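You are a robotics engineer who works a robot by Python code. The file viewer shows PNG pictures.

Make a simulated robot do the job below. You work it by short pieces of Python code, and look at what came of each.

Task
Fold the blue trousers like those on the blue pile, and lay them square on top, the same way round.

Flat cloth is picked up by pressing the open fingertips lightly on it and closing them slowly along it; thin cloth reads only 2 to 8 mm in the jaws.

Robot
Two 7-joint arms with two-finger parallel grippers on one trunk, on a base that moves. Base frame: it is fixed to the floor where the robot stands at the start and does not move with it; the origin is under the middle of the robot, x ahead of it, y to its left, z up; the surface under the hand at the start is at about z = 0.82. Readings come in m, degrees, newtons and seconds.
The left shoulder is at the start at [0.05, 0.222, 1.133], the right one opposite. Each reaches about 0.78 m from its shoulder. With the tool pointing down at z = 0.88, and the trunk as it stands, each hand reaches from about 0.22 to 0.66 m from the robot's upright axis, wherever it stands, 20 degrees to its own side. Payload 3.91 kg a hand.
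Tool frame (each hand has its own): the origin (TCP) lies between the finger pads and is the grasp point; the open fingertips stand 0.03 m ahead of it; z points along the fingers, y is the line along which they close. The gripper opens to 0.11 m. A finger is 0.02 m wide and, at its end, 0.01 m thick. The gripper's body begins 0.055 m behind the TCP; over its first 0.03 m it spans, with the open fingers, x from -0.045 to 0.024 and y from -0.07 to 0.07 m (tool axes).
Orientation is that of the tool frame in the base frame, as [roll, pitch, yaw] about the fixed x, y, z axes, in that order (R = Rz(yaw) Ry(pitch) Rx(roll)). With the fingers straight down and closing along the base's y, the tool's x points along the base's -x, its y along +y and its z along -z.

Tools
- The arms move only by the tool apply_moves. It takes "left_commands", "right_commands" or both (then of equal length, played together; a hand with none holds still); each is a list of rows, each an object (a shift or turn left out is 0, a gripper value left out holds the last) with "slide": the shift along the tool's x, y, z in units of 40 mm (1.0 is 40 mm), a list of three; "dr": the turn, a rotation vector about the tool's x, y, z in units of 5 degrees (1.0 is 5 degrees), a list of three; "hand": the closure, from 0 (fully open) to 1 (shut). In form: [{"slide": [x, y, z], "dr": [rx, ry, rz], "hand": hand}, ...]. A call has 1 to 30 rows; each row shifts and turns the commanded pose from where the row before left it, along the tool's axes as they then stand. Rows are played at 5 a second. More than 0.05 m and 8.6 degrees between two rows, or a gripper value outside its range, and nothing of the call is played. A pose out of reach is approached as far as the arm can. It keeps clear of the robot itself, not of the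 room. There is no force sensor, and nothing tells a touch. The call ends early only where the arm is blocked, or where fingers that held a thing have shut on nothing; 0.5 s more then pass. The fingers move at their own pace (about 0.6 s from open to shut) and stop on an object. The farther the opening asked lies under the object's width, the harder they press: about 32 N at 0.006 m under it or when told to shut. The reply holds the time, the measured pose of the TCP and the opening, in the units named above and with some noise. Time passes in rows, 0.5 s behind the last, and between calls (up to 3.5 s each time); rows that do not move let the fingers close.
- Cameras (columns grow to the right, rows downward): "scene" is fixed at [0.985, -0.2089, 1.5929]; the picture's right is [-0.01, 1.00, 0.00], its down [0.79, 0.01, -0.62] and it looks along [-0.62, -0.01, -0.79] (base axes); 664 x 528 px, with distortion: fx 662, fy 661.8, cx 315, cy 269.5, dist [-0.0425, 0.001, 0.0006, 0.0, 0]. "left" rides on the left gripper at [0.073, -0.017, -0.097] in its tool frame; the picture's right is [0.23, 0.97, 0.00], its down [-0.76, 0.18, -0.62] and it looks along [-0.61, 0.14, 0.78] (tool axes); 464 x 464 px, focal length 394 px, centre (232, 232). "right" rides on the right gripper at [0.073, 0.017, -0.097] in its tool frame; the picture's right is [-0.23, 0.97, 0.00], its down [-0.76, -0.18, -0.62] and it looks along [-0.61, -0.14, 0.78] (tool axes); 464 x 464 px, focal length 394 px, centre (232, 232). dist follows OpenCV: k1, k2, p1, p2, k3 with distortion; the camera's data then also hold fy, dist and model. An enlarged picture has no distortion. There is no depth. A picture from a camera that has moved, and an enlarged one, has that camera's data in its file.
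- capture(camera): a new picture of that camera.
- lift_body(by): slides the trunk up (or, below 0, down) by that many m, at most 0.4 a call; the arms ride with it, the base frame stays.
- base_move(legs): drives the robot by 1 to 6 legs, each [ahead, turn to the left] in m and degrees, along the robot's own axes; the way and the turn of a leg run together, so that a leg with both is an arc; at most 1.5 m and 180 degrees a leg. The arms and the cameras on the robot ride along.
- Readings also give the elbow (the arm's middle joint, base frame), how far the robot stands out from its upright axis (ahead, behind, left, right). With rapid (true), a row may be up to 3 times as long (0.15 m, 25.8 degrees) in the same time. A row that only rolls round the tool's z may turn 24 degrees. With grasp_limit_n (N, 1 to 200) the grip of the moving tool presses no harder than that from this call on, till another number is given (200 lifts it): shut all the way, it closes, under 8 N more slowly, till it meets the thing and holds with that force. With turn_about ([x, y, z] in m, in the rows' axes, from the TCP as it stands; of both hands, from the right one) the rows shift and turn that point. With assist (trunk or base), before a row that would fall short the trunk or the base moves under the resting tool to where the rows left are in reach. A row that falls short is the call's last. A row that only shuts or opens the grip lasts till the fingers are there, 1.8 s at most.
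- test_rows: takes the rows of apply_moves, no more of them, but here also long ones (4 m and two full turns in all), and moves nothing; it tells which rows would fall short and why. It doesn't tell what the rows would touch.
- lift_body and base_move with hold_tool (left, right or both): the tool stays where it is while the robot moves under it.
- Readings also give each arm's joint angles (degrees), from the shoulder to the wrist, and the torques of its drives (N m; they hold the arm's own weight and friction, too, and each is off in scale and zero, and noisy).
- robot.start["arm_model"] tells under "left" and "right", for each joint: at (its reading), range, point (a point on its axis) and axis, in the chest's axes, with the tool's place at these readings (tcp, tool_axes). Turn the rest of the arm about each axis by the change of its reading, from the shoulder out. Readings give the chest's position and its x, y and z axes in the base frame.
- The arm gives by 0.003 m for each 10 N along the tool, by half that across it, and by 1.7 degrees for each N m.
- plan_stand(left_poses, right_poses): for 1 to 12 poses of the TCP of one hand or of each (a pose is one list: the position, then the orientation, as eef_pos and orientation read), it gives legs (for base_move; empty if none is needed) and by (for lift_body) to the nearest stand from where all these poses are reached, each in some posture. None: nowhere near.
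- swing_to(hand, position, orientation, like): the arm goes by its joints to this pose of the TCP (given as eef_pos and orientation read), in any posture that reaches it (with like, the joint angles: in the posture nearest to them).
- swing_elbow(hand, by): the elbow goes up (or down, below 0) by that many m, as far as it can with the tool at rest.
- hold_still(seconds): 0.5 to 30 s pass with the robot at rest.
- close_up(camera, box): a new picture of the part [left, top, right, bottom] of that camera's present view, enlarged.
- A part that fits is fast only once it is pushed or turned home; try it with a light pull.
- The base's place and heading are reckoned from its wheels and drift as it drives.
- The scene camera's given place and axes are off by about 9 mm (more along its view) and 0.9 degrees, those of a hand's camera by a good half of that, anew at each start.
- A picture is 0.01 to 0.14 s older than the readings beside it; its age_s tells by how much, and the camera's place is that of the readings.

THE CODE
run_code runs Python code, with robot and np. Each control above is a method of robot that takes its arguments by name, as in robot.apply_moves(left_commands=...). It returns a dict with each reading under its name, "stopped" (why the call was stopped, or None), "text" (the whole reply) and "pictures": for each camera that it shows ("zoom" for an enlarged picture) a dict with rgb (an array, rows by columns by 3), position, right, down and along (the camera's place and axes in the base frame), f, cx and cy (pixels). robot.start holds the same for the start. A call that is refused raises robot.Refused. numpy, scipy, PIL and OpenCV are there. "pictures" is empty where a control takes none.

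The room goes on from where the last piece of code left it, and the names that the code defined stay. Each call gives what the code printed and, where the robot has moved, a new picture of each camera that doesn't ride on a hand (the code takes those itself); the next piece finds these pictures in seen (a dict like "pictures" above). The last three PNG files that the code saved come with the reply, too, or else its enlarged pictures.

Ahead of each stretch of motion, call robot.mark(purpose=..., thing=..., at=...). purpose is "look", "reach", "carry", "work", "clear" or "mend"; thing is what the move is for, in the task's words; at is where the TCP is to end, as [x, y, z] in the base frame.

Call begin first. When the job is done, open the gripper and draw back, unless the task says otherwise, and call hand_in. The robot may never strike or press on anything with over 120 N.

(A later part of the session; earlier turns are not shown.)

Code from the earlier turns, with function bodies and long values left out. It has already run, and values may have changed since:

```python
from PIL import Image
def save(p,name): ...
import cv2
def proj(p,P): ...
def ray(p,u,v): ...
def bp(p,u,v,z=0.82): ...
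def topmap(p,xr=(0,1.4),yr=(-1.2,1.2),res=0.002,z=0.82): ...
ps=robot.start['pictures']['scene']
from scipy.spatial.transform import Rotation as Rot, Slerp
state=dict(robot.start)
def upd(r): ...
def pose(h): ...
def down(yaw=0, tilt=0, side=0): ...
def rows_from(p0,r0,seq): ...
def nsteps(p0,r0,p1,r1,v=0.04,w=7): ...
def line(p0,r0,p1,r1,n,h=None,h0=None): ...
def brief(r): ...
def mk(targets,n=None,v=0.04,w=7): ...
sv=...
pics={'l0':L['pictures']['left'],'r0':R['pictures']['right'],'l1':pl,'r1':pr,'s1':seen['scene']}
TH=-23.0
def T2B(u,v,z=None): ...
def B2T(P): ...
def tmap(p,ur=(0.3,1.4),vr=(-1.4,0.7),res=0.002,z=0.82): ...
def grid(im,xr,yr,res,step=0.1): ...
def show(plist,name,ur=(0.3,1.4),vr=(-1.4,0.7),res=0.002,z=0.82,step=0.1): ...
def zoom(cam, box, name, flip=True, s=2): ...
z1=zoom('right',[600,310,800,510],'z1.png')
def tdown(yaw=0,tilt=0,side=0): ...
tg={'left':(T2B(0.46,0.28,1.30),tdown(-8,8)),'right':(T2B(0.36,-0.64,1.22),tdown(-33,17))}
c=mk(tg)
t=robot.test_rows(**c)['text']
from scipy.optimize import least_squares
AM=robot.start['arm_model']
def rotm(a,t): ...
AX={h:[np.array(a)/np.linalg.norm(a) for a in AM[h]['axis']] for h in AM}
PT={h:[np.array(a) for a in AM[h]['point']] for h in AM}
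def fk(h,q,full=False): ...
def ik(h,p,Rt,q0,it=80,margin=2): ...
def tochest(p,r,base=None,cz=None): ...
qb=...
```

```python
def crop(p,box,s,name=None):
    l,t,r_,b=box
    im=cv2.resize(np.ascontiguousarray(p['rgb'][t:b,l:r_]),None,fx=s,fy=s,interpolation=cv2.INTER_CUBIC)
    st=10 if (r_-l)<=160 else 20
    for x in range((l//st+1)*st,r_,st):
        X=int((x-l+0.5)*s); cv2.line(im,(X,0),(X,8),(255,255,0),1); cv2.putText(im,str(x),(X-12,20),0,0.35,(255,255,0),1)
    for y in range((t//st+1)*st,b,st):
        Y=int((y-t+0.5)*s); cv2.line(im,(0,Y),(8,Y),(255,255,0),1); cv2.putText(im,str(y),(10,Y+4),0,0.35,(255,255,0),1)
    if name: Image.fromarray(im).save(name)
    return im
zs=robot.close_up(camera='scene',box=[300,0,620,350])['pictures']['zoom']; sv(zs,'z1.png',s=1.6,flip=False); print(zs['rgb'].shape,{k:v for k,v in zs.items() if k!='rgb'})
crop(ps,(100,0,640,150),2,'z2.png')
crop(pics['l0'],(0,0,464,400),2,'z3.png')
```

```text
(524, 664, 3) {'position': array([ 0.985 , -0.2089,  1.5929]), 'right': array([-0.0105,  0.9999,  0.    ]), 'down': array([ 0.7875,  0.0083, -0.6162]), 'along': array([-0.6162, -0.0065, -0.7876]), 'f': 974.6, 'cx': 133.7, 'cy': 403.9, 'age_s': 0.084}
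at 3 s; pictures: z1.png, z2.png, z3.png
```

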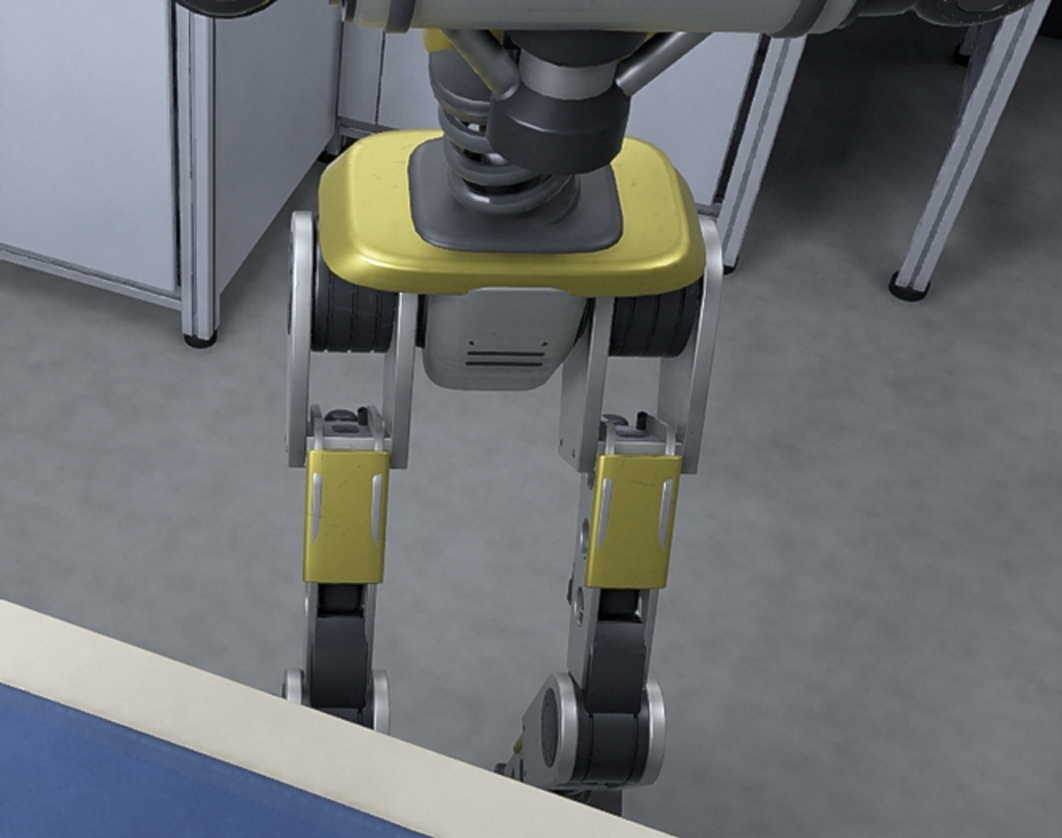

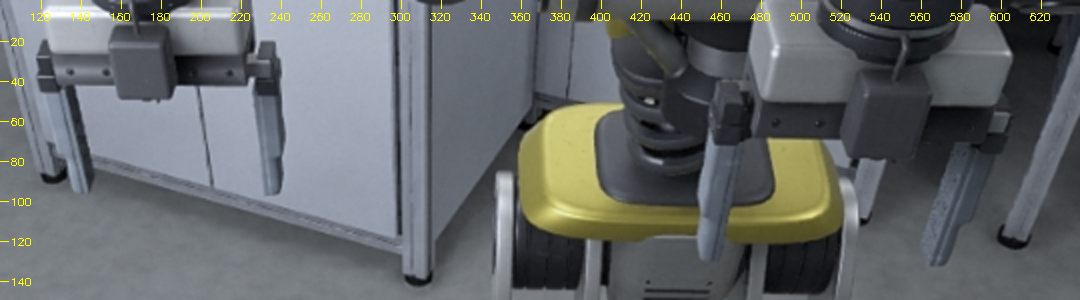

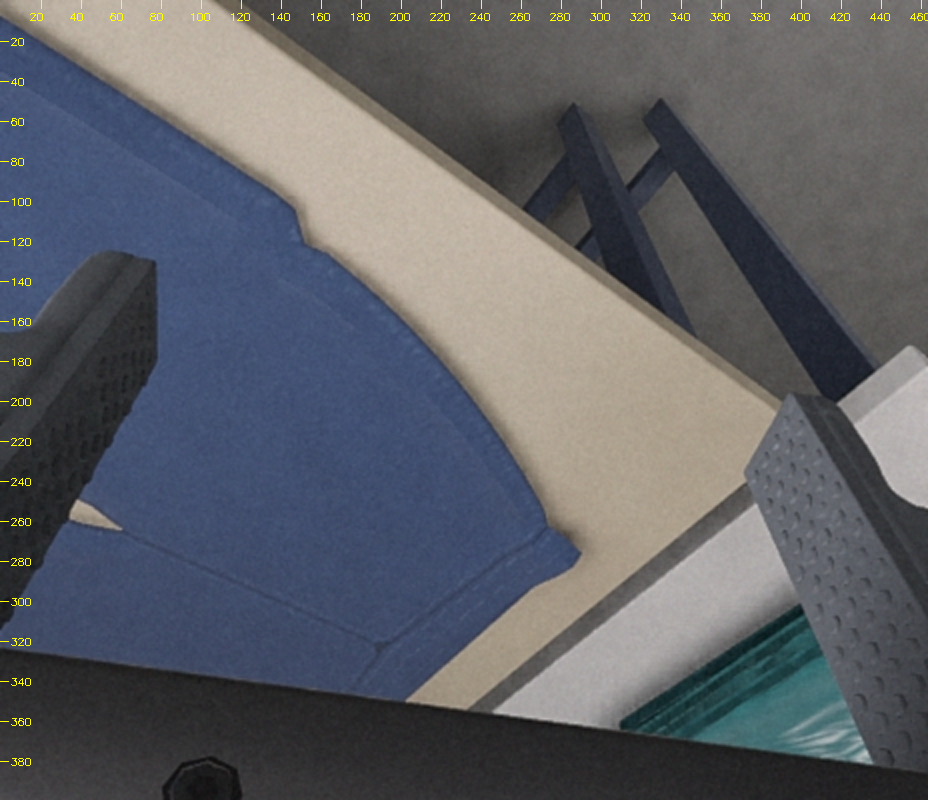

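```python
tips=np.array([[0.2819,-0.4443,1.0673],[0.2819,-0.3243,1.0673],[0.4135,-0.0715,1.1251],[0.4135,0.0485,1.1251]])
print(proj(ps,tips)[0])
def tri(obs):
    A=np.zeros((3,3));b=np.zeros(3)
    for p,u,v in obs:
        d=ray(p,u,v); M=np.eye(3)-np.outer(d,d); A+=M; b+=M@p['position']
    X=np.linalg.solve(A,b); return X,[np.round(proj(p,X)[0]-[u,v],1) for p,u,v in obs]
def fl(x,y): return 463.5-(x+0.5)/2, 463.5-(y+0.5)/2
for nm,o in {'waist corner':[(pics['l0'],290,276),(pics['l1'],*fl(687,738))],'band':[(pics['l0'],274,262),(pics['l1'],*fl(717,777))],'T':[(pics['l0'],190,323),(pics['l1'],*fl(866,670))],
   'waist s':[(pics['l0'],290,276),(pics['l1'],*fl(687,738)),(ps,635,513)],'notch':[(pics['l0'],152,121),(ps,423,367)],'notch2':[(pics['l0'],147,103),(ps,417,354)]}.items():
    X,e=tri(o); print(nm,np.round(B2T(X),3),e)
# body: symmetric pairs in the zoom picture (x1.6)
def sym(a,b):
    da=ray(zs,a[0]/1.6,a[1]/1.6); db=ray(zs,b[0]/1.6,b[1]/1.6); c=zs['position']
    A=np.array([[da[0],-db[0]],[da[2],-db[2]],[da[1],db[1]]]); t=np.linalg.lstsq(A,[0,0,-2*c[1]],rcond=None)[0]
    return np.round(c+t[0]*da,3),np.round(c+t[1]*db,3)
for nm,a,b in[('hip plate top',(300,213),(712,222)),('plate end',(290,466),(697,473)),('thigh top',(308,452),(681,457)),('thigh bot',(304,582),(666,587)),('knee',(293,672),(655,682)),('grey',(430,250),(605,252)),('belly',(440,388),(540,389))]:
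    print(nm,sym(a,b))
print(B2T(bp(pics['l0'],286,52,0)),B2T(bp(pics['l0'],330,49,0)))
```

```text
[[138.33336719  90.01962172]
 [231.03078554  90.17449581]
 [446.35444292 122.40438912]
 [555.57282442 123.77845754]]
waist corner [0.598 0.415 0.841] [array([-0.2,  0.2]), array([ 0.2, -0.2])]
band [0.592 0.379 0.839] [array([-0.2,  0.2]), array([ 0.3, -0.2])]
T [0.779 0.357 0.837] [array([ 0.2, -0.3]), array([-0.2,  0.1])]
waist s [0.613 0.429 0.819] [array([-1.6, -0.5]), array([3.8, 4.9]), array([-6.6, -3.5])]
notch [0.522 0.143 0.809] [array([3.7, 1.9]), array([-3.4, -0.8])]
notch2 [0.506 0.128 0.81 ] [array([4.4, 2.3]), array([-3.8, -1. ])]
hip plate top (array([ 0.007, -0.155,  0.871]), array([0.009, 0.155, 0.868]))
plate end (array([ 0.124, -0.159,  0.721]), array([0.126, 0.159, 0.719]))
thigh top (array([ 0.118, -0.145,  0.731]), array([0.119, 0.145, 0.729]))
thigh bot (array([ 0.172, -0.145,  0.638]), array([0.173, 0.145, 0.637]))
knee (array([ 0.198, -0.151,  0.553]), array([0.203, 0.151, 0.549]))
grey (array([ 0.066, -0.063,  0.884]), array([0.067, 0.063, 0.884]))
belly (array([ 0.061, -0.04 ,  0.746]), array([0.061, 0.04 , 0.746]))
[0.47430099 0.41836038 0.        ] [0.39097496 0.51822314 0.        ]
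at 3 s; pictures: none, as the robot has not moved
```

```python
robot.mark(purpose='reach',thing='the blue trousers',at=T2B(0.66,-0.1,1.36).tolist())
r=upd(robot.base_move(legs=[[0,-62],[0.235,0],[0,26]])); brief(r)
b=r['robot x, y, heading']; print(B2T(b[:2]),b[2]-TH)
pl=robot.capture(camera='left')['pictures']['left']; pr=robot.capture(camera='right')['pictures']['right']
pics['l2']=pl;pics['r2']=pr
sv(pl,'l.png'); sv(pr,'r.png')
show([pr],'m.png',ur=(0.3,1.1),vr=(-1.3,-0.4),res=0.001,z=0.83)
```

```text
t 8.8 stopped None
left [0.5731, -0.2952, 1.3598] [180.0, 8.0, 157.3] 0.11 q [155.2, 21.3, -124.9, 54.3, -44.7, 115.3, -139.3]
right [0.1343, -0.7639, 1.3202] [179.9, 8.1, 97.3] 0.11 q [-5.0, 141.2, 23.3, 68.3, -49.1, 110.7, -134.2]
base [0.1103, -0.2114, -38.1] out [0.46, 0.29, 0.39, 0.48] chest [0.1066, -0.2115, 1.1332] trunk [-0.375, 0.107]
[ 0.18413225 -0.15149708] -15.100000000000001
at 9 s; pictures: scene, l.png, r.png, m.png
```

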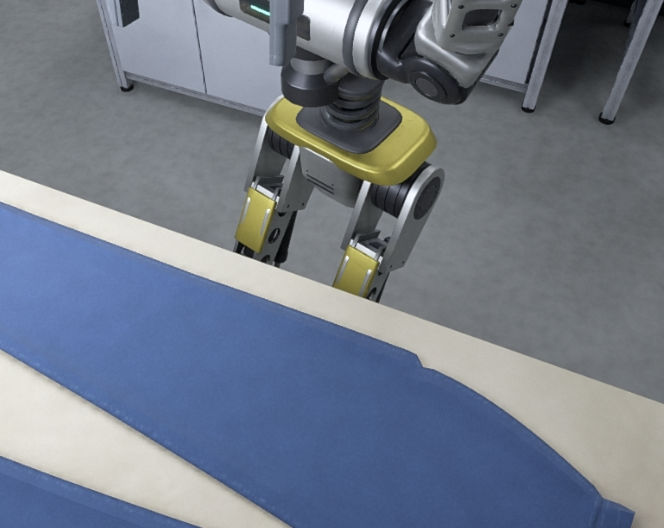

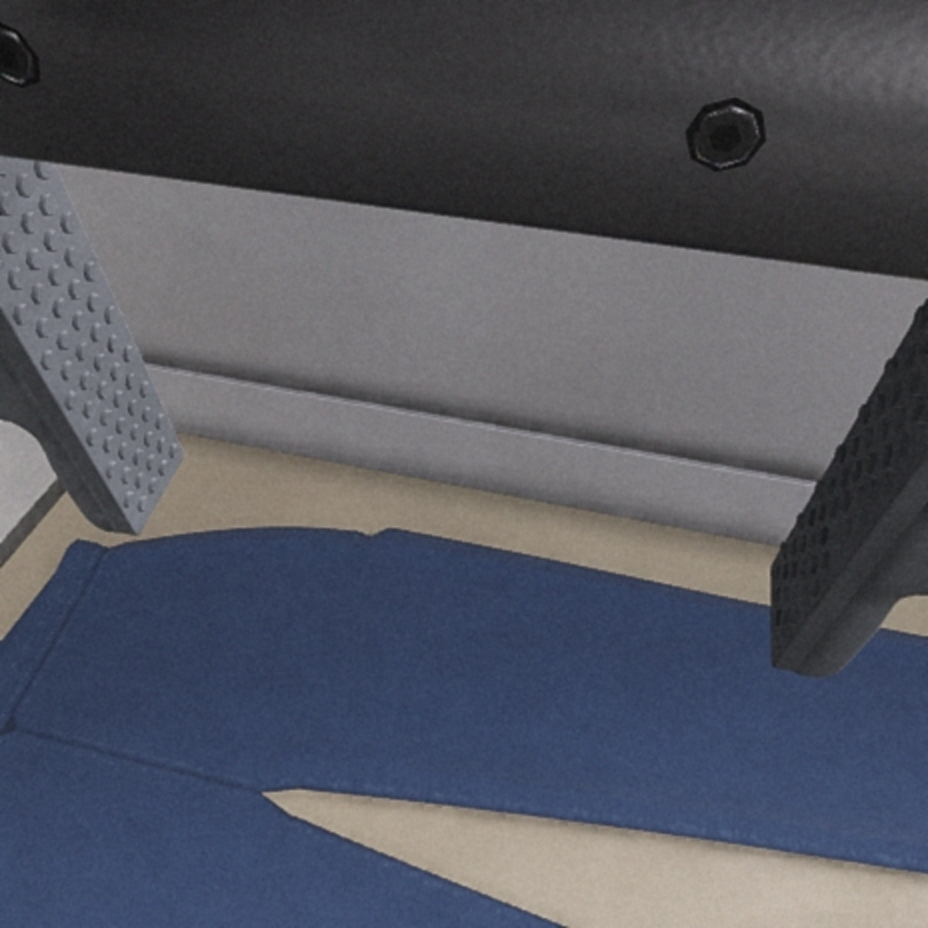

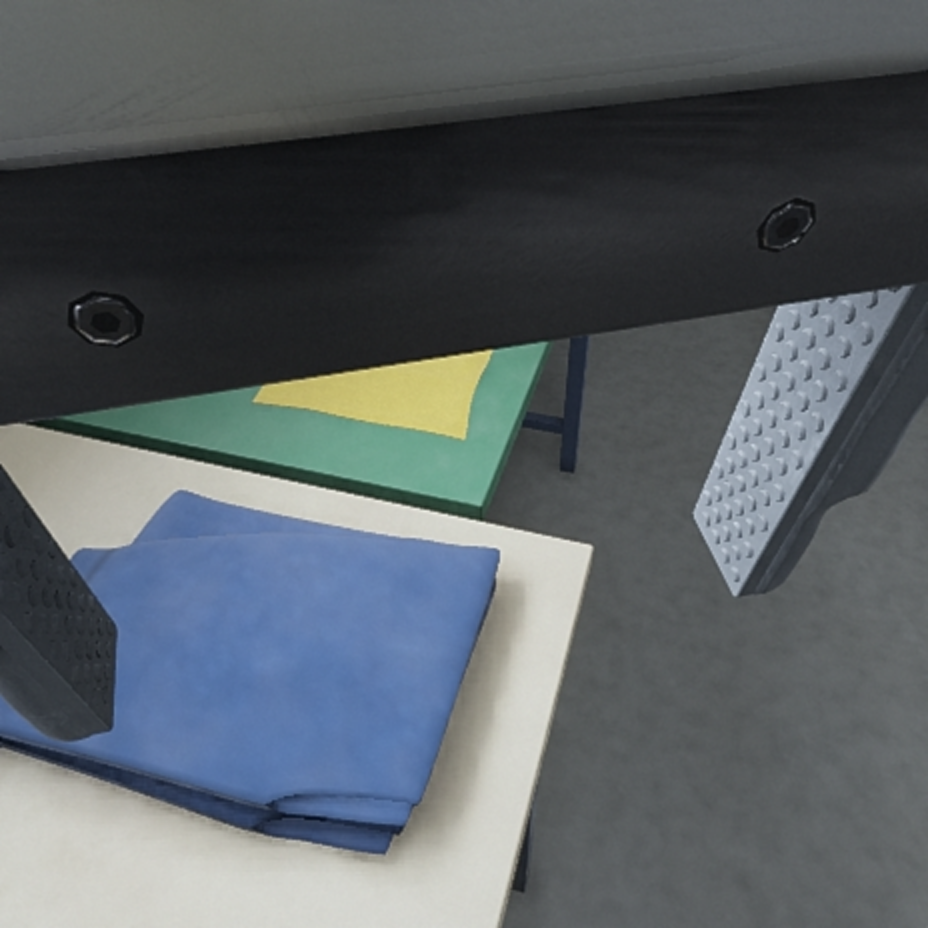

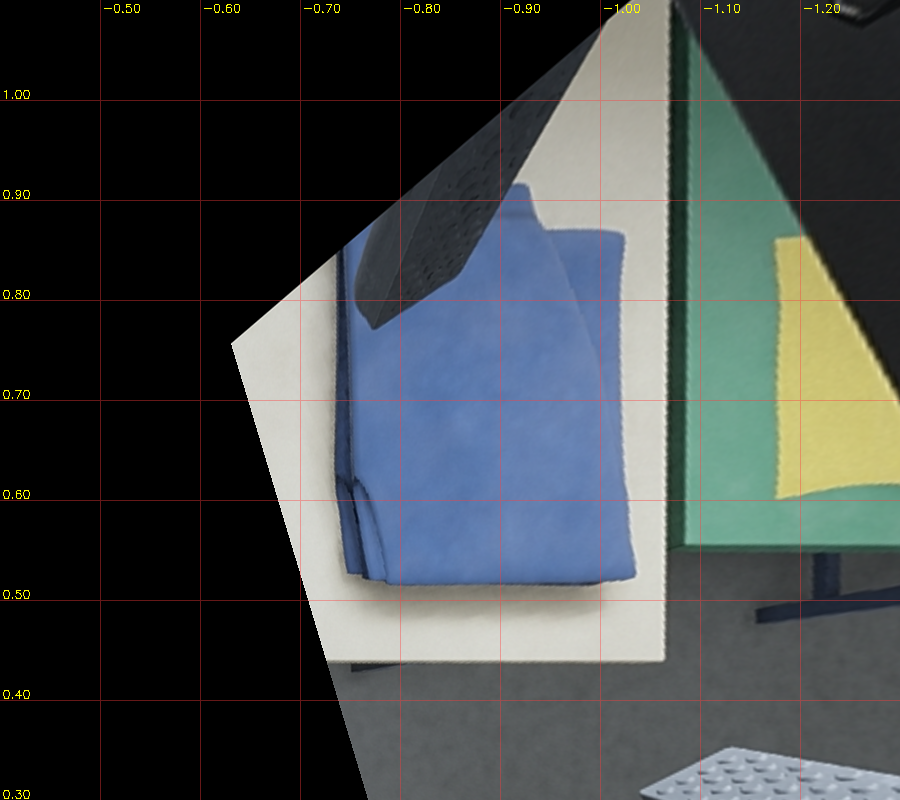

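```python
z1=zoom('right',[240,720,440,920],'z1.png'); z2=zoom('right',[60,440,260,640],'z2.png'); z3=zoom('right',[360,510,560,710],'z3.png')
pics['r2a'],pics['r2b'],pics['r2c']=z1,z2,z3
```

```text
at 9 s; pictures: z1.png, z2.png, z3.png
```

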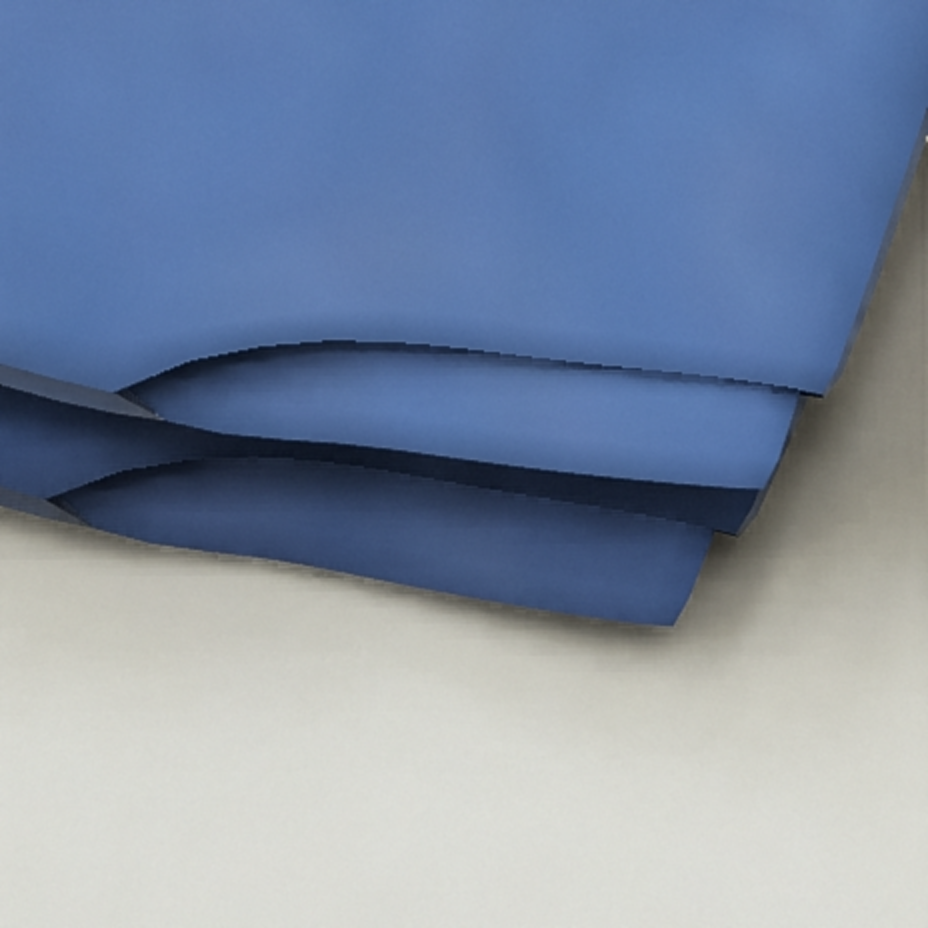

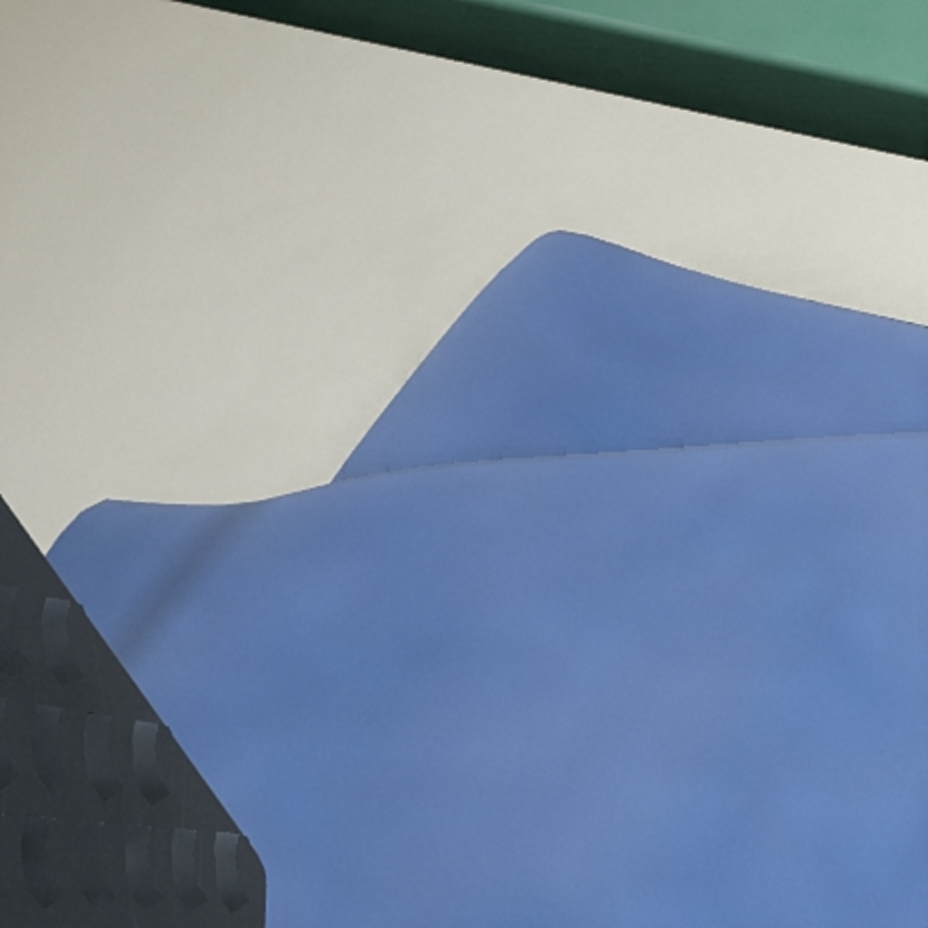

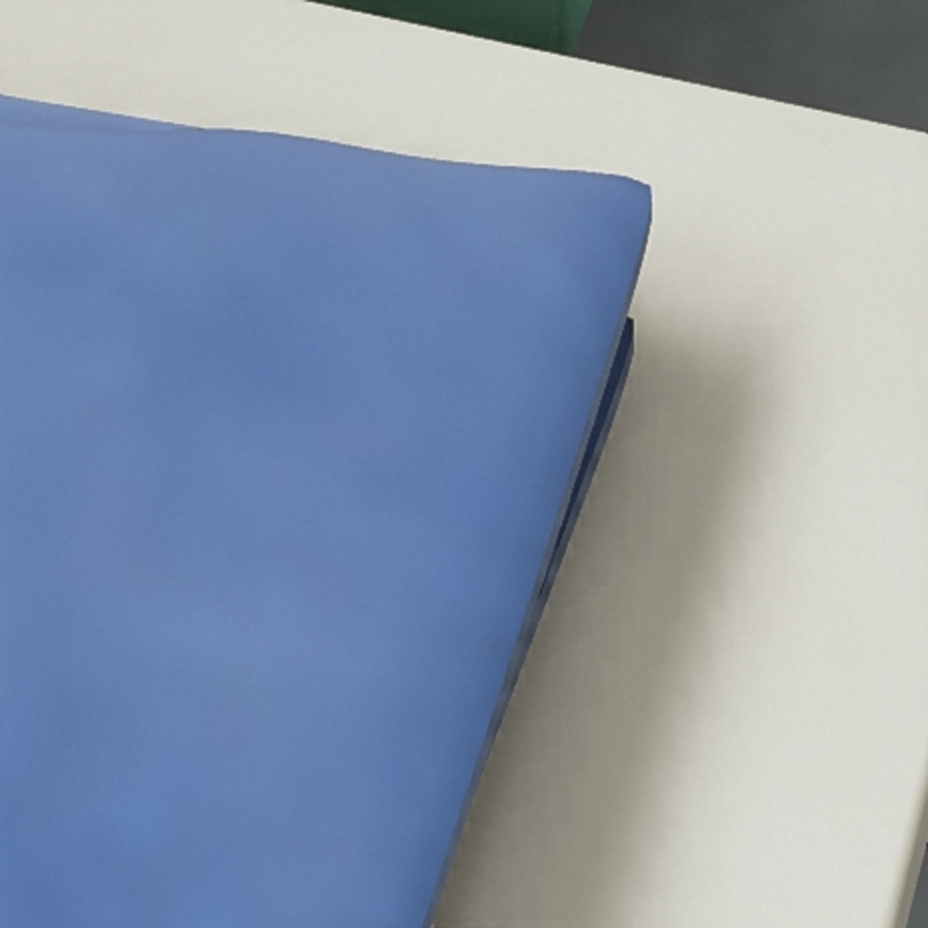

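```python
pics['s2']=seen['scene']
def patches(items,name,half=14,s=8,cols=4):
    tiles=[]
    for nm,p,u,v in items:
        M=np.array([[s,0,-(u-half)*s],[0,s,-(v-half)*s]],float)
        im=cv2.warpAffine(p['rgb'],M,(2*half*s,2*half*s),flags=cv2.INTER_CUBIC)
        im=np.clip((im.astype(float)/255)**0.75*255,0,255).astype(np.uint8)
        c=half*s
        for a,b in(((c-30,c),(c-8,c)),((c+8,c),(c+30,c)),((c,c-30),(c,c-8)),((c,c+8),(c,c+30))): cv2.line(im,a,b,(255,0,0),1)
        cv2.putText(im,nm,(3,14),0,0.45,(255,255,0),1); tiles.append(im)
    while len(tiles)%cols: tiles.append(tiles[0]*0)
    Image.fromarray(np.vstack([np.hstack(tiles[i:i+cols]) for i in range(0,len(tiles),cols)])).save(name)
def fl(x,y): return 463-((x+0.5)/2-0.5), 463-((y+0.5)/2-0.5)
OBS=[('waistN','l0',290.5,276),('waistN','l1',*fl(686,738)),('waistN','s1',635,513),
('bandN','l0',274,262),('bandN','l1',*fl(717,777)),('bandN','s1',602,497),
('T','l0',190,323),('T','l1',*fl(866,670)),('T','l2',*fl(12,725)),
('crotch','l0',61,264),('crotch','l2',*fl(260,792)),
('notchN','l0',152,121),('notchN','s1',423,367),('notchN2','l0',147,103),('notchN2','s1',417,354),
('waistF','l2',*fl(77,539)),('notchF','l2',*fl(371,535)),
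('hemNo','r1',*fl(837,750)),('hemNi','r1',*fl(647,585)),('hemFi','r1',*fl(537,486)),('hemFo','r1',*fl(433,388)),
('tabL','l1',*fl(490,817)),('tabR','r2',*fl(593,545)),('finger','s2',280,63)]
patches([(n+' '+k,pics[k],u,v) for n,k,u,v in OBS],'p.png',cols=6)
patches([('tip',ps,u,v) for u,v in[(140,95),(236,96),(455,129),(567,131)]]+[('f',pics[k],u,v) for k,u,v in[('l0',78,130),('l0',78,178),('l0',394,196),('l0',372,236),('r0',96,166),('r0',117,206),('r0',408,98),('r0',406,150)]],'p2.png',half=16)
```

```text
at 9 s; pictures: p.png, p2.png
```

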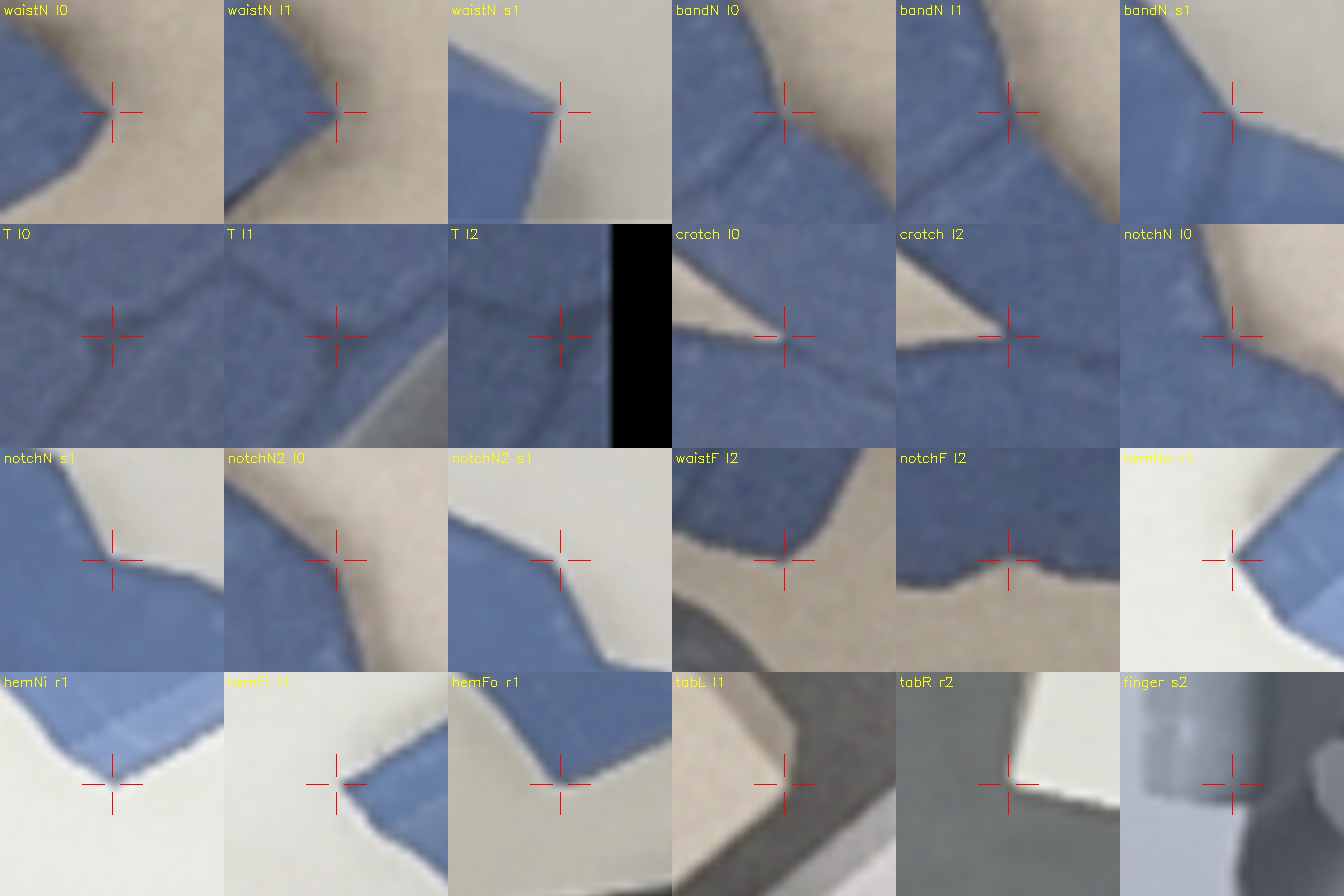

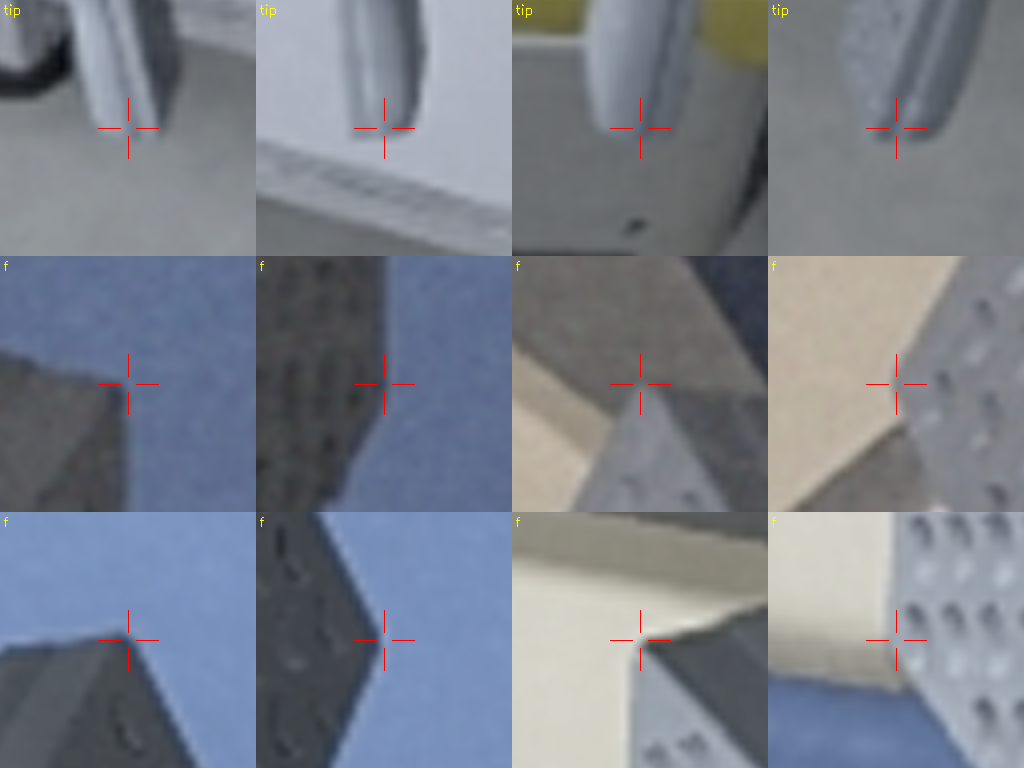

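```python
from scipy.ndimage import map_coordinates, gaussian_filter
OBS=[o for o in OBS if o[0]!='finger']
def camof(k): return {'l':'left','r':'right','s':'scene'}[k[0]]
STAND={'l0':0,'r0':0,'l1':0,'r1':0,'s1':0,'s2':0,'l2':1,'r2':1,'r2a':1,'r2b':1,'r2c':1}
SB={1:np.array(state['robot x, y, heading'])}
def edgepts(k,vs,u0=0.44):
    p=pics[k]; g=gaussian_filter(p['rgb'].astype(float).mean(2),0.7); out=[]
    for v in vs:
        us=np.arange(u0+0.035,u0-0.035,-0.0003)
        uv,_=proj(p,np.array([T2B(u,v,0.83) for u in us]))
        if uv.min()<2 or uv[:,0].max()>g.shape[1]-3 or uv[:,1].max()>g.shape[0]-3: continue
        pr_=map_coordinates(g,[uv[:,1],uv[:,0]],order=1); d=-np.gradient(gaussian_filter(pr_,2))
        th=0.45*d.max(); i=[i for i in range(1,len(d)-1) if d[i]>th and d[i]>=d[i-1] and d[i]>=d[i+1]]
        if i: out.append((k,*uv[i[0]]))
    return out
EDG=edgepts('s1',np.arange(-0.55,0.45,0.12))+edgepts('l0',[0.1,0.2,0.3,0.4])+edgepts('l1',[0.41,0.45])+edgepts('r0',[-0.1,-0.2,-0.3,-0.4])+edgepts('r2',[-0.78,-0.9,-1.0])+edgepts('r1',[-0.55,-0.58])
for k,u,v in EDG: print(k,np.round(B2T(bp(pics[k],u,v,0.83)),4))
CAMT={'left':(np.array([0.073,-0.017,-0.097]),),'right':(np.array([0.073,0.017,-0.097]),)}
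def corr(p,c,od=None,sb=None):
    M=np.stack([p['right'],p['down'],p['along']],1); q=dict(p)
    pos=p['position']+M@c[:3]; M=M@Rot.from_rotvec(c[3:]).as_matrix()
    if od is not None:
        Rz=Rot.from_euler('z',od[2]).as_matrix(); o=np.array([sb[0],sb[1],0]); pos=Rz@(pos-o)+o+[od[0],od[1],0]; M=Rz@M
    q['position']=pos; q['right'],q['down'],q['along']=M.T; return q
P0={'left':(np.array(robot.start['left_eef_pos']),Rot.from_euler('xyz',robot.start['left_orientation'],degrees=True)),'right':(np.array(robot.start['right_eef_pos']),Rot.from_euler('xyz',robot.start['right_orientation'],degrees=True))}
FING=[('left','l0',(1,-1),78,130),('left','l0',(-1,-1),78,179),('left','l0',(1,1),394.5,196),('left','l0',(-1,1),371.5,236.5),
      ('right','r0',(1,-1),95.5,165.3),('right','r0',(-1,-1),116.5,206),('right','r0',(1,1),408,99),('right','r0',(-1,1),405.5,152),
      ('right','s1',(-1,-1),144.3,96),('right','s1',(-1,1),232,97.3),('left','s1',(-1,-1),459.5,130),('left','s1',(-1,1),564.5,132.3)]
ONCLOTH={'waistN','bandN','T','crotch','notchN','notchN2','waistF','notchF','hemNo','hemNi','hemFi','hemFo'}; ONTAB={'tabL','tabR'}
def solve():
    names=sorted({o[0] for o in OBS}); st=sorted(SB)
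    X0=[]
    for n in names:
        o=[o for o in OBS if o[0]==n][0]; X0+=list(bp(pics[o[1]],o[2],o[3],0.835))
    x0=np.r_[np.zeros(18+3*len(st)),0.83,0.44,0,0.01,0.055,0.03,X0]
    def unpack(x):
        C={'left':x[:6],'right':x[6:12],'scene':x[12:18]}; OD={s:x[18+3*i:21+3*i] for i,s in enumerate(st)}; j=18+3*len(st)
        return C,OD,x[j:j+3],x[j+3:j+6],dict(zip(names,x[j+6:].reshape(-1,3)))
    def res(x):
        C,OD,tb,fg,X=unpack(x); r=[]
        cp={k:corr(pics[k],C[camof(k)],OD.get(STAND[k]),SB.get(STAND[k])) for k in STAND}
        for n,k,u,v in OBS: r+=list((proj(cp[k],X[n])[0]-[u,v])/(1.0*max(1,pics[k]['f']/700)))
        for k,u,v in EDG:
            q=B2T(bp(cp[k],u,v,tb[0])); r.append((q[0]-tb[1]-tb[2]*q[1])/0.0015)
        for h,k,sg,u,v in FING:
            P=P0[h][0]+P0[h][1].apply([sg[0]*fg[0],sg[1]*fg[1],fg[2]]); r+=list((proj(cp[k],P)[0]-[u,v])/1.5)
        for n in names:
            if n in ONCLOTH: r.append((X[n][2]-tb[0]-0.006)/0.003)
            if n in ONTAB: r.append((X[n][2]-tb[0])/0.0005)
        for h in('left','right'): r+=list(C[h][:3]/0.003)+list(C[h][3:]/np.radians(0.35))
        r+=list(C['scene'][:3]/[0.006,0.006,0.012])+list(C['scene'][3:]/np.radians(0.6))
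        for s in st: r+=list(OD[s]/[0.015,0.015,np.radians(1.5)])
        r+=list((fg-[0.01,0.055,0.03])/[0.001,0.0007,0.001])
        return np.array(r)
    s=least_squares(res,x0,loss='soft_l1',x_scale=0.01); cov=np.linalg.inv(s.jac.T@s.jac)
    C,OD,tb,fg,X=unpack(s.x); j=18+3*len(st)
    print('rms',np.sqrt(np.mean(s.fun**2)),'table',tb,'sd',np.sqrt(np.diag(cov))[j:j+3],'fg',fg)
    for h in C: print(h,np.round(C[h][:3],4),np.round(np.degrees(C[h][3:]),2))
    print({s:np.round(OD[s]*[1,1,57.3],4) for s in OD})
    for n in names: print(n,np.round(B2T(X[n]),3))
    return C,OD,tb,X
C,OD,tb,X=solve()
```

```text
s1 [ 0.4576 -0.55    0.83  ]
s1 [ 0.4585 -0.43    0.83  ]
s1 [ 0.4594 -0.31    0.83  ]
s1 [ 0.46 -0.19  0.83]
s1 [ 0.46 -0.07  0.83]
s1 [0.4603 0.05   0.83  ]
s1 [0.4606 0.17   0.83  ]
s1 [0.4615 0.2899 0.83  ]
s1 [0.4618 0.4099 0.83  ]
l0 [0.4339 0.1    0.83  ]
l0 [0.4336 0.2    0.83  ]
l0 [0.4333 0.3    0.83  ]
l0 [0.4327 0.4    0.83  ]
l1 [0.4327 0.41   0.83  ]
l1 [0.4327 0.45   0.83  ]
r0 [ 0.4216 -0.1     0.83  ]
r0 [ 0.4219 -0.2     0.83  ]
r0 [ 0.4216 -0.3     0.83  ]
r0 [ 0.4219 -0.4     0.83  ]
r2 [ 0.4375 -0.78    0.83  ]
r2 [ 0.4394 -0.9     0.83  ]
r2 [ 0.4394 -1.      0.83  ]
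rms 0.542274725186544 table [ 0.81824471  0.43422127 -0.00116643] sd [0.00258096 0.00143011 0.00326546] fg [0.00952914 0.05538959 0.02957486]
left [-0.0035 -0.0054  0.0057] [0.21 0.14 0.1 ]
right [-0.0052  0.0059  0.0014] [-0.34 -0.15 -0.21]
scene [-0.0012 -0.0004  0.0216] [ 1.   -0.31 -0.44]
{1: array([-0.0017,  0.0033,  0.192 ])}
T [0.782 0.355 0.824]
bandN [0.594 0.378 0.826]
crotch [0.78  0.133 0.824]
hemFi [ 0.868 -0.591  0.824]
hemFo [ 1.073 -0.596  0.824]
hemNi [ 0.707 -0.591  0.824]
hemNo [ 0.507 -0.595  0.824]
notchF [1.053 0.134 0.824]
notchN [0.511 0.133 0.824]
notchN2 [0.496 0.119 0.824]
tabL [0.434 0.469 0.818]
tabR [ 0.436 -1.088  0.818]
waistF [0.972 0.416 0.824]
waistN [0.599 0.415 0.829]
at 9 s; pictures: none, as the robot has not moved
```

```python
def cp(k): return corr(pics[k],C[camof(k)],OD.get(STAND[k]),SB.get(STAND[k]))
zs0=zs; zs=corr(zs0,C['scene'])
for nm,a,b in[('hip plate top',(300,213),(712,222)),('plate end',(290,466),(697,473)),('thigh top',(308,452),(681,457)),('thigh bot',(304,582),(666,587)),('knee',(293,672),(655,682)),('grey',(430,250),(605,252)),('belly',(440,388),(540,389)),('yellow',(375,288),(650,296))]:
    print(nm,sym(a,b))
for nm,a in [('cyl bottom front',(558,172)),('cyl top front',(562,128)),('chest',(590,30)),('yellow front',(512,288))]:
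    d=ray(zs,a[0]/1.6,a[1]/1.6); t=-zs['position'][1]/d[1]; print(nm,zs['position']+t*d)
zs=zs0
# pile
for nm,o in {'crotch':[(cp('r2'),*fl(240+120/4.64,720+393/4.64)),(cp('r1'),*fl(748+553/5.155,470+391/5.155))],
  'crotch low':[(cp('r2'),*fl(240+50/4.64,720+498/4.64)),(cp('r1'),*fl(748+421/5.155,470+462/5.155))],
  'waist R':[(cp('r2'),*fl(60+107/4.64,440+499/4.64)),(cp('r1'),*fl(600+632/4.64,310+152/4.64))]}.items():
    Xp,e=tri(o); print(nm,np.round(B2T(Xp),3),e)
def top(yaw=0,tilt=0,side=0):  # camera on the far/upper side; table axes
    return tdown(yaw,tilt,side)*Rot.from_euler('z',180,degrees=True)
def standT(u,v,hd): return [*T2B(u,v),hd+TH]
def tipT(u,v,z,r):  # TCP so that the lowest fingertip edge is at (u,v,z)
    e=min([r.apply([sx*0.0095,0,0.03]) for sx in(-1,1)],key=lambda a:a[2]) if abs(r.apply([1,0,0])[2])>0.02 else r.apply([0,0,0.03])
    return T2B(u,v,z)-e
SH={'left':np.array([0.05,0.2222,0]),'right':np.array([0.05,-0.2222,0])}
def wristd(h,p,r,base,cz):
    pc,Rc=tochest(p,r,base,cz); return np.linalg.norm(pc-0.19*Rc[:,2]-SH[h])
for cz in(1.133,1.05,1.0):
  for tilt in(35,45,55,60):
    o=[]
    for h,u,v,yaw in[('left',0.99,0.33,0),('left',0.99,0.33,15),('right',1.055,-0.54,0),('right',1.055,-0.54,-10)]:
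        r_=top(yaw,tilt); o.append(round(wristd(h,tipT(u,v,0.82,r_),r_,standT(0.30,-0.19,0),cz),3))
    print(cz,tilt,o)
```

```text
hip plate top (array([-0.073, -0.163,  0.834]), array([-0.071,  0.162,  0.831]))
plate end (array([ 0.053, -0.166,  0.679]), array([0.054, 0.166, 0.678]))
thigh top (array([ 0.047, -0.151,  0.689]), array([0.046, 0.151, 0.689]))
thigh bot (array([ 0.104, -0.151,  0.594]), array([0.104, 0.151, 0.594]))
knee (array([ 0.131, -0.157,  0.506]), array([0.134, 0.157, 0.503]))
grey (array([-0.007, -0.066,  0.849]), array([-0.007,  0.066,  0.849]))
belly (array([-0.015, -0.041,  0.705]), array([-0.015,  0.041,  0.705]))
yellow (array([ 0.001, -0.105,  0.819]), array([0.003, 0.105, 0.817]))
cyl bottom front [0.0731461  0.         0.97226048]
cyl top front [5.99559766e-02 2.77555756e-17 9.96630713e-01]
chest [0.08295045 0.         1.07811274]
yellow front [-0.00194897  0.          0.81856382]
crotch [ 0.613 -0.755  0.852] [array([1.1, 0.6]), array([-0.6, -0.8])]
crotch low [ 0.624 -0.745  0.829] [array([0.9, 0.5]), array([-0.5, -0.7])]
waist R [ 0.899 -0.927  0.847] [array([0.4, 0.3]), array([-0.1, -0.3])]
1.133 35 [np.float64(0.614), np.float64(0.603), np.float64(0.614), np.float64(0.611)]
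1.133 45 [np.float64(0.594), np.float64(0.58), np.float64(0.59), np.float64(0.587)]
1.133 55 [np.float64(0.581), np.float64(0.564), np.float64(0.574), np.float64(0.571)]
1.133 60 [np.float64(0.577), np.float64(0.559), np.float64(0.569), np.float64(0.565)]
1.05 35 [np.float64(0.602), np.float64(0.591), np.float64(0.602), np.float64(0.6)]
1.05 45 [np.float64(0.578), np.float64(0.564), np.float64(0.575), np.float64(0.572)]
1.05 55 [np.float64(0.561), np.float64(0.543), np.float64(0.554), np.float64(0.55)]
1.05 60 [np.float64(0.555), np.float64(0.536), np.float64(0.546), np.float64(0.542)]
1.0 35 [np.float64(0.601), np.float64(0.59), np.float64(0.6), np.float64(0.598)]
1.0 45 [np.float64(0.575), np.float64(0.56), np.float64(0.571), np.float64(0.568)]
1.0 55 [np.float64(0.554), np.float64(0.537), np.float64(0.547), np.float64(0.544)]
1.0 60 [np.float64(0.547), np.float64(0.528), np.float64(0.538), np.float64(0.534)]
at 9 s; pictures: none, as the robot has not moved
```

```python
zs2=robot.close_up(camera='scene',box=[200,0,500,310])['pictures']['zoom']; sv(zs2,'z1.png',s=1.6,flip=False)
zc=corr(zs2,C['scene']); b=SB[1]+OD[1]*[1,1,57.3]; Rb=Rot.from_euler('z',b[2],degrees=True)
im=cv2.resize(zs2['rgb'],None,fx=1.6,fy=1.6,interpolation=cv2.INTER_CUBIC)
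for P in [[-0.072,0.163,0.832],[0.053,0.166,0.679],[0.047,0.151,0.689],[0.047,-0.151,0.689],[-0.007,0.066,0.849],[-0.007,-0.066,0.849],[0.002,0.105,0.818],[0.002,-0.105,0.818],[0.073,0,0.972],[-0.015,0.041,0.705]]:
    uv=proj(zc,Rb.apply(P)+[b[0],b[1],0])[0]*1.6; cv2.circle(im,(int(uv[0]),int(uv[1])),4,(255,0,0),1)
Image.fromarray(im).save('z1.png')
```

```text
at 9 s; pictures: z1.png
```

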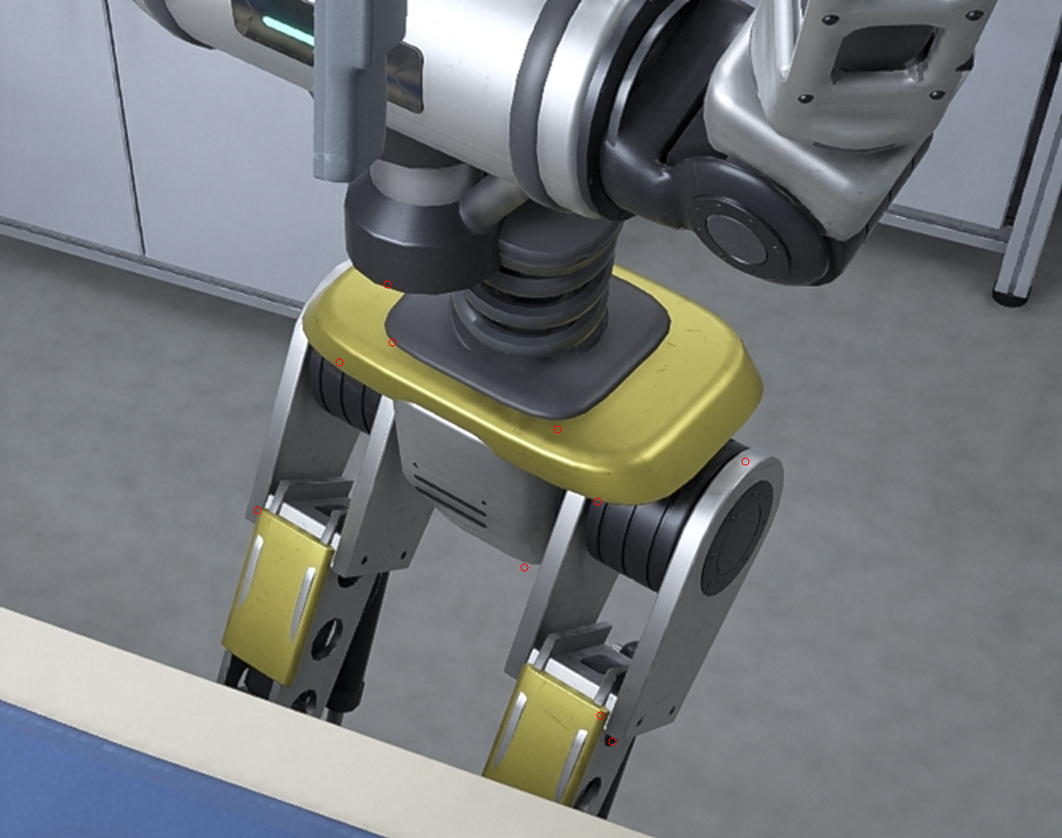

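```python
robot.mark(purpose='reach',thing='the far leg of the blue trousers',at=T2B(0.79,0.04,1.36).tolist())
r=upd(robot.base_move(legs=[[0.188,15]])); brief(r); print(r['text'][:200])
b=r['robot x, y, heading']; print(B2T(b[:2]),b[2]-TH)
pl=robot.capture(camera='left')['pictures']['left']; pr=robot.capture(camera='right')['pictures']['right']
pics['l3']=pl;pics['r3']=pr; STAND['l3']=STAND['r3']=2; SB[2]=np.array(b)
sv(pl,'l.png'); sv(pr,'r.png')
```

```text
t 14.5 stopped stopped in leg 1: the robot was blocked (the scanner: something stands in the base's way); the commanded pose is now the measured one
left [0.7007, -0.2761, 1.3599] [180.0, 8.0, 168.8] 0.11 q [155.2, 21.4, -124.9, 54.3, -44.7, 115.3, -139.3]
right [0.3643, -0.8231, 1.3201] [179.9, 8.1, 108.8] 0.11 q [-5.0, 141.2, 23.3, 68.3, -49.1, 110.7, -134.2]
base [0.2293, -0.2874, -26.2] out [0.46, 0.29, 0.39, 0.48] chest [0.2269, -0.2873, 1.1332] trunk [-0.375, 0.107]
clock: 14.5
left_eef_pos: [0.7007, -0.2761, 1.3599]
left_orientation: [180.0, 8.0, 168.8]
left_width: 0.11
left_joint angles: [155.2, 21.4, -124.9, 54.3, -44.7, 115.3, -139.3]
left_joint torques: [9.1
[ 0.32336789 -0.17495845] -3.1999999999999993
at 14 s; pictures: scene, l.png, r.png
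```

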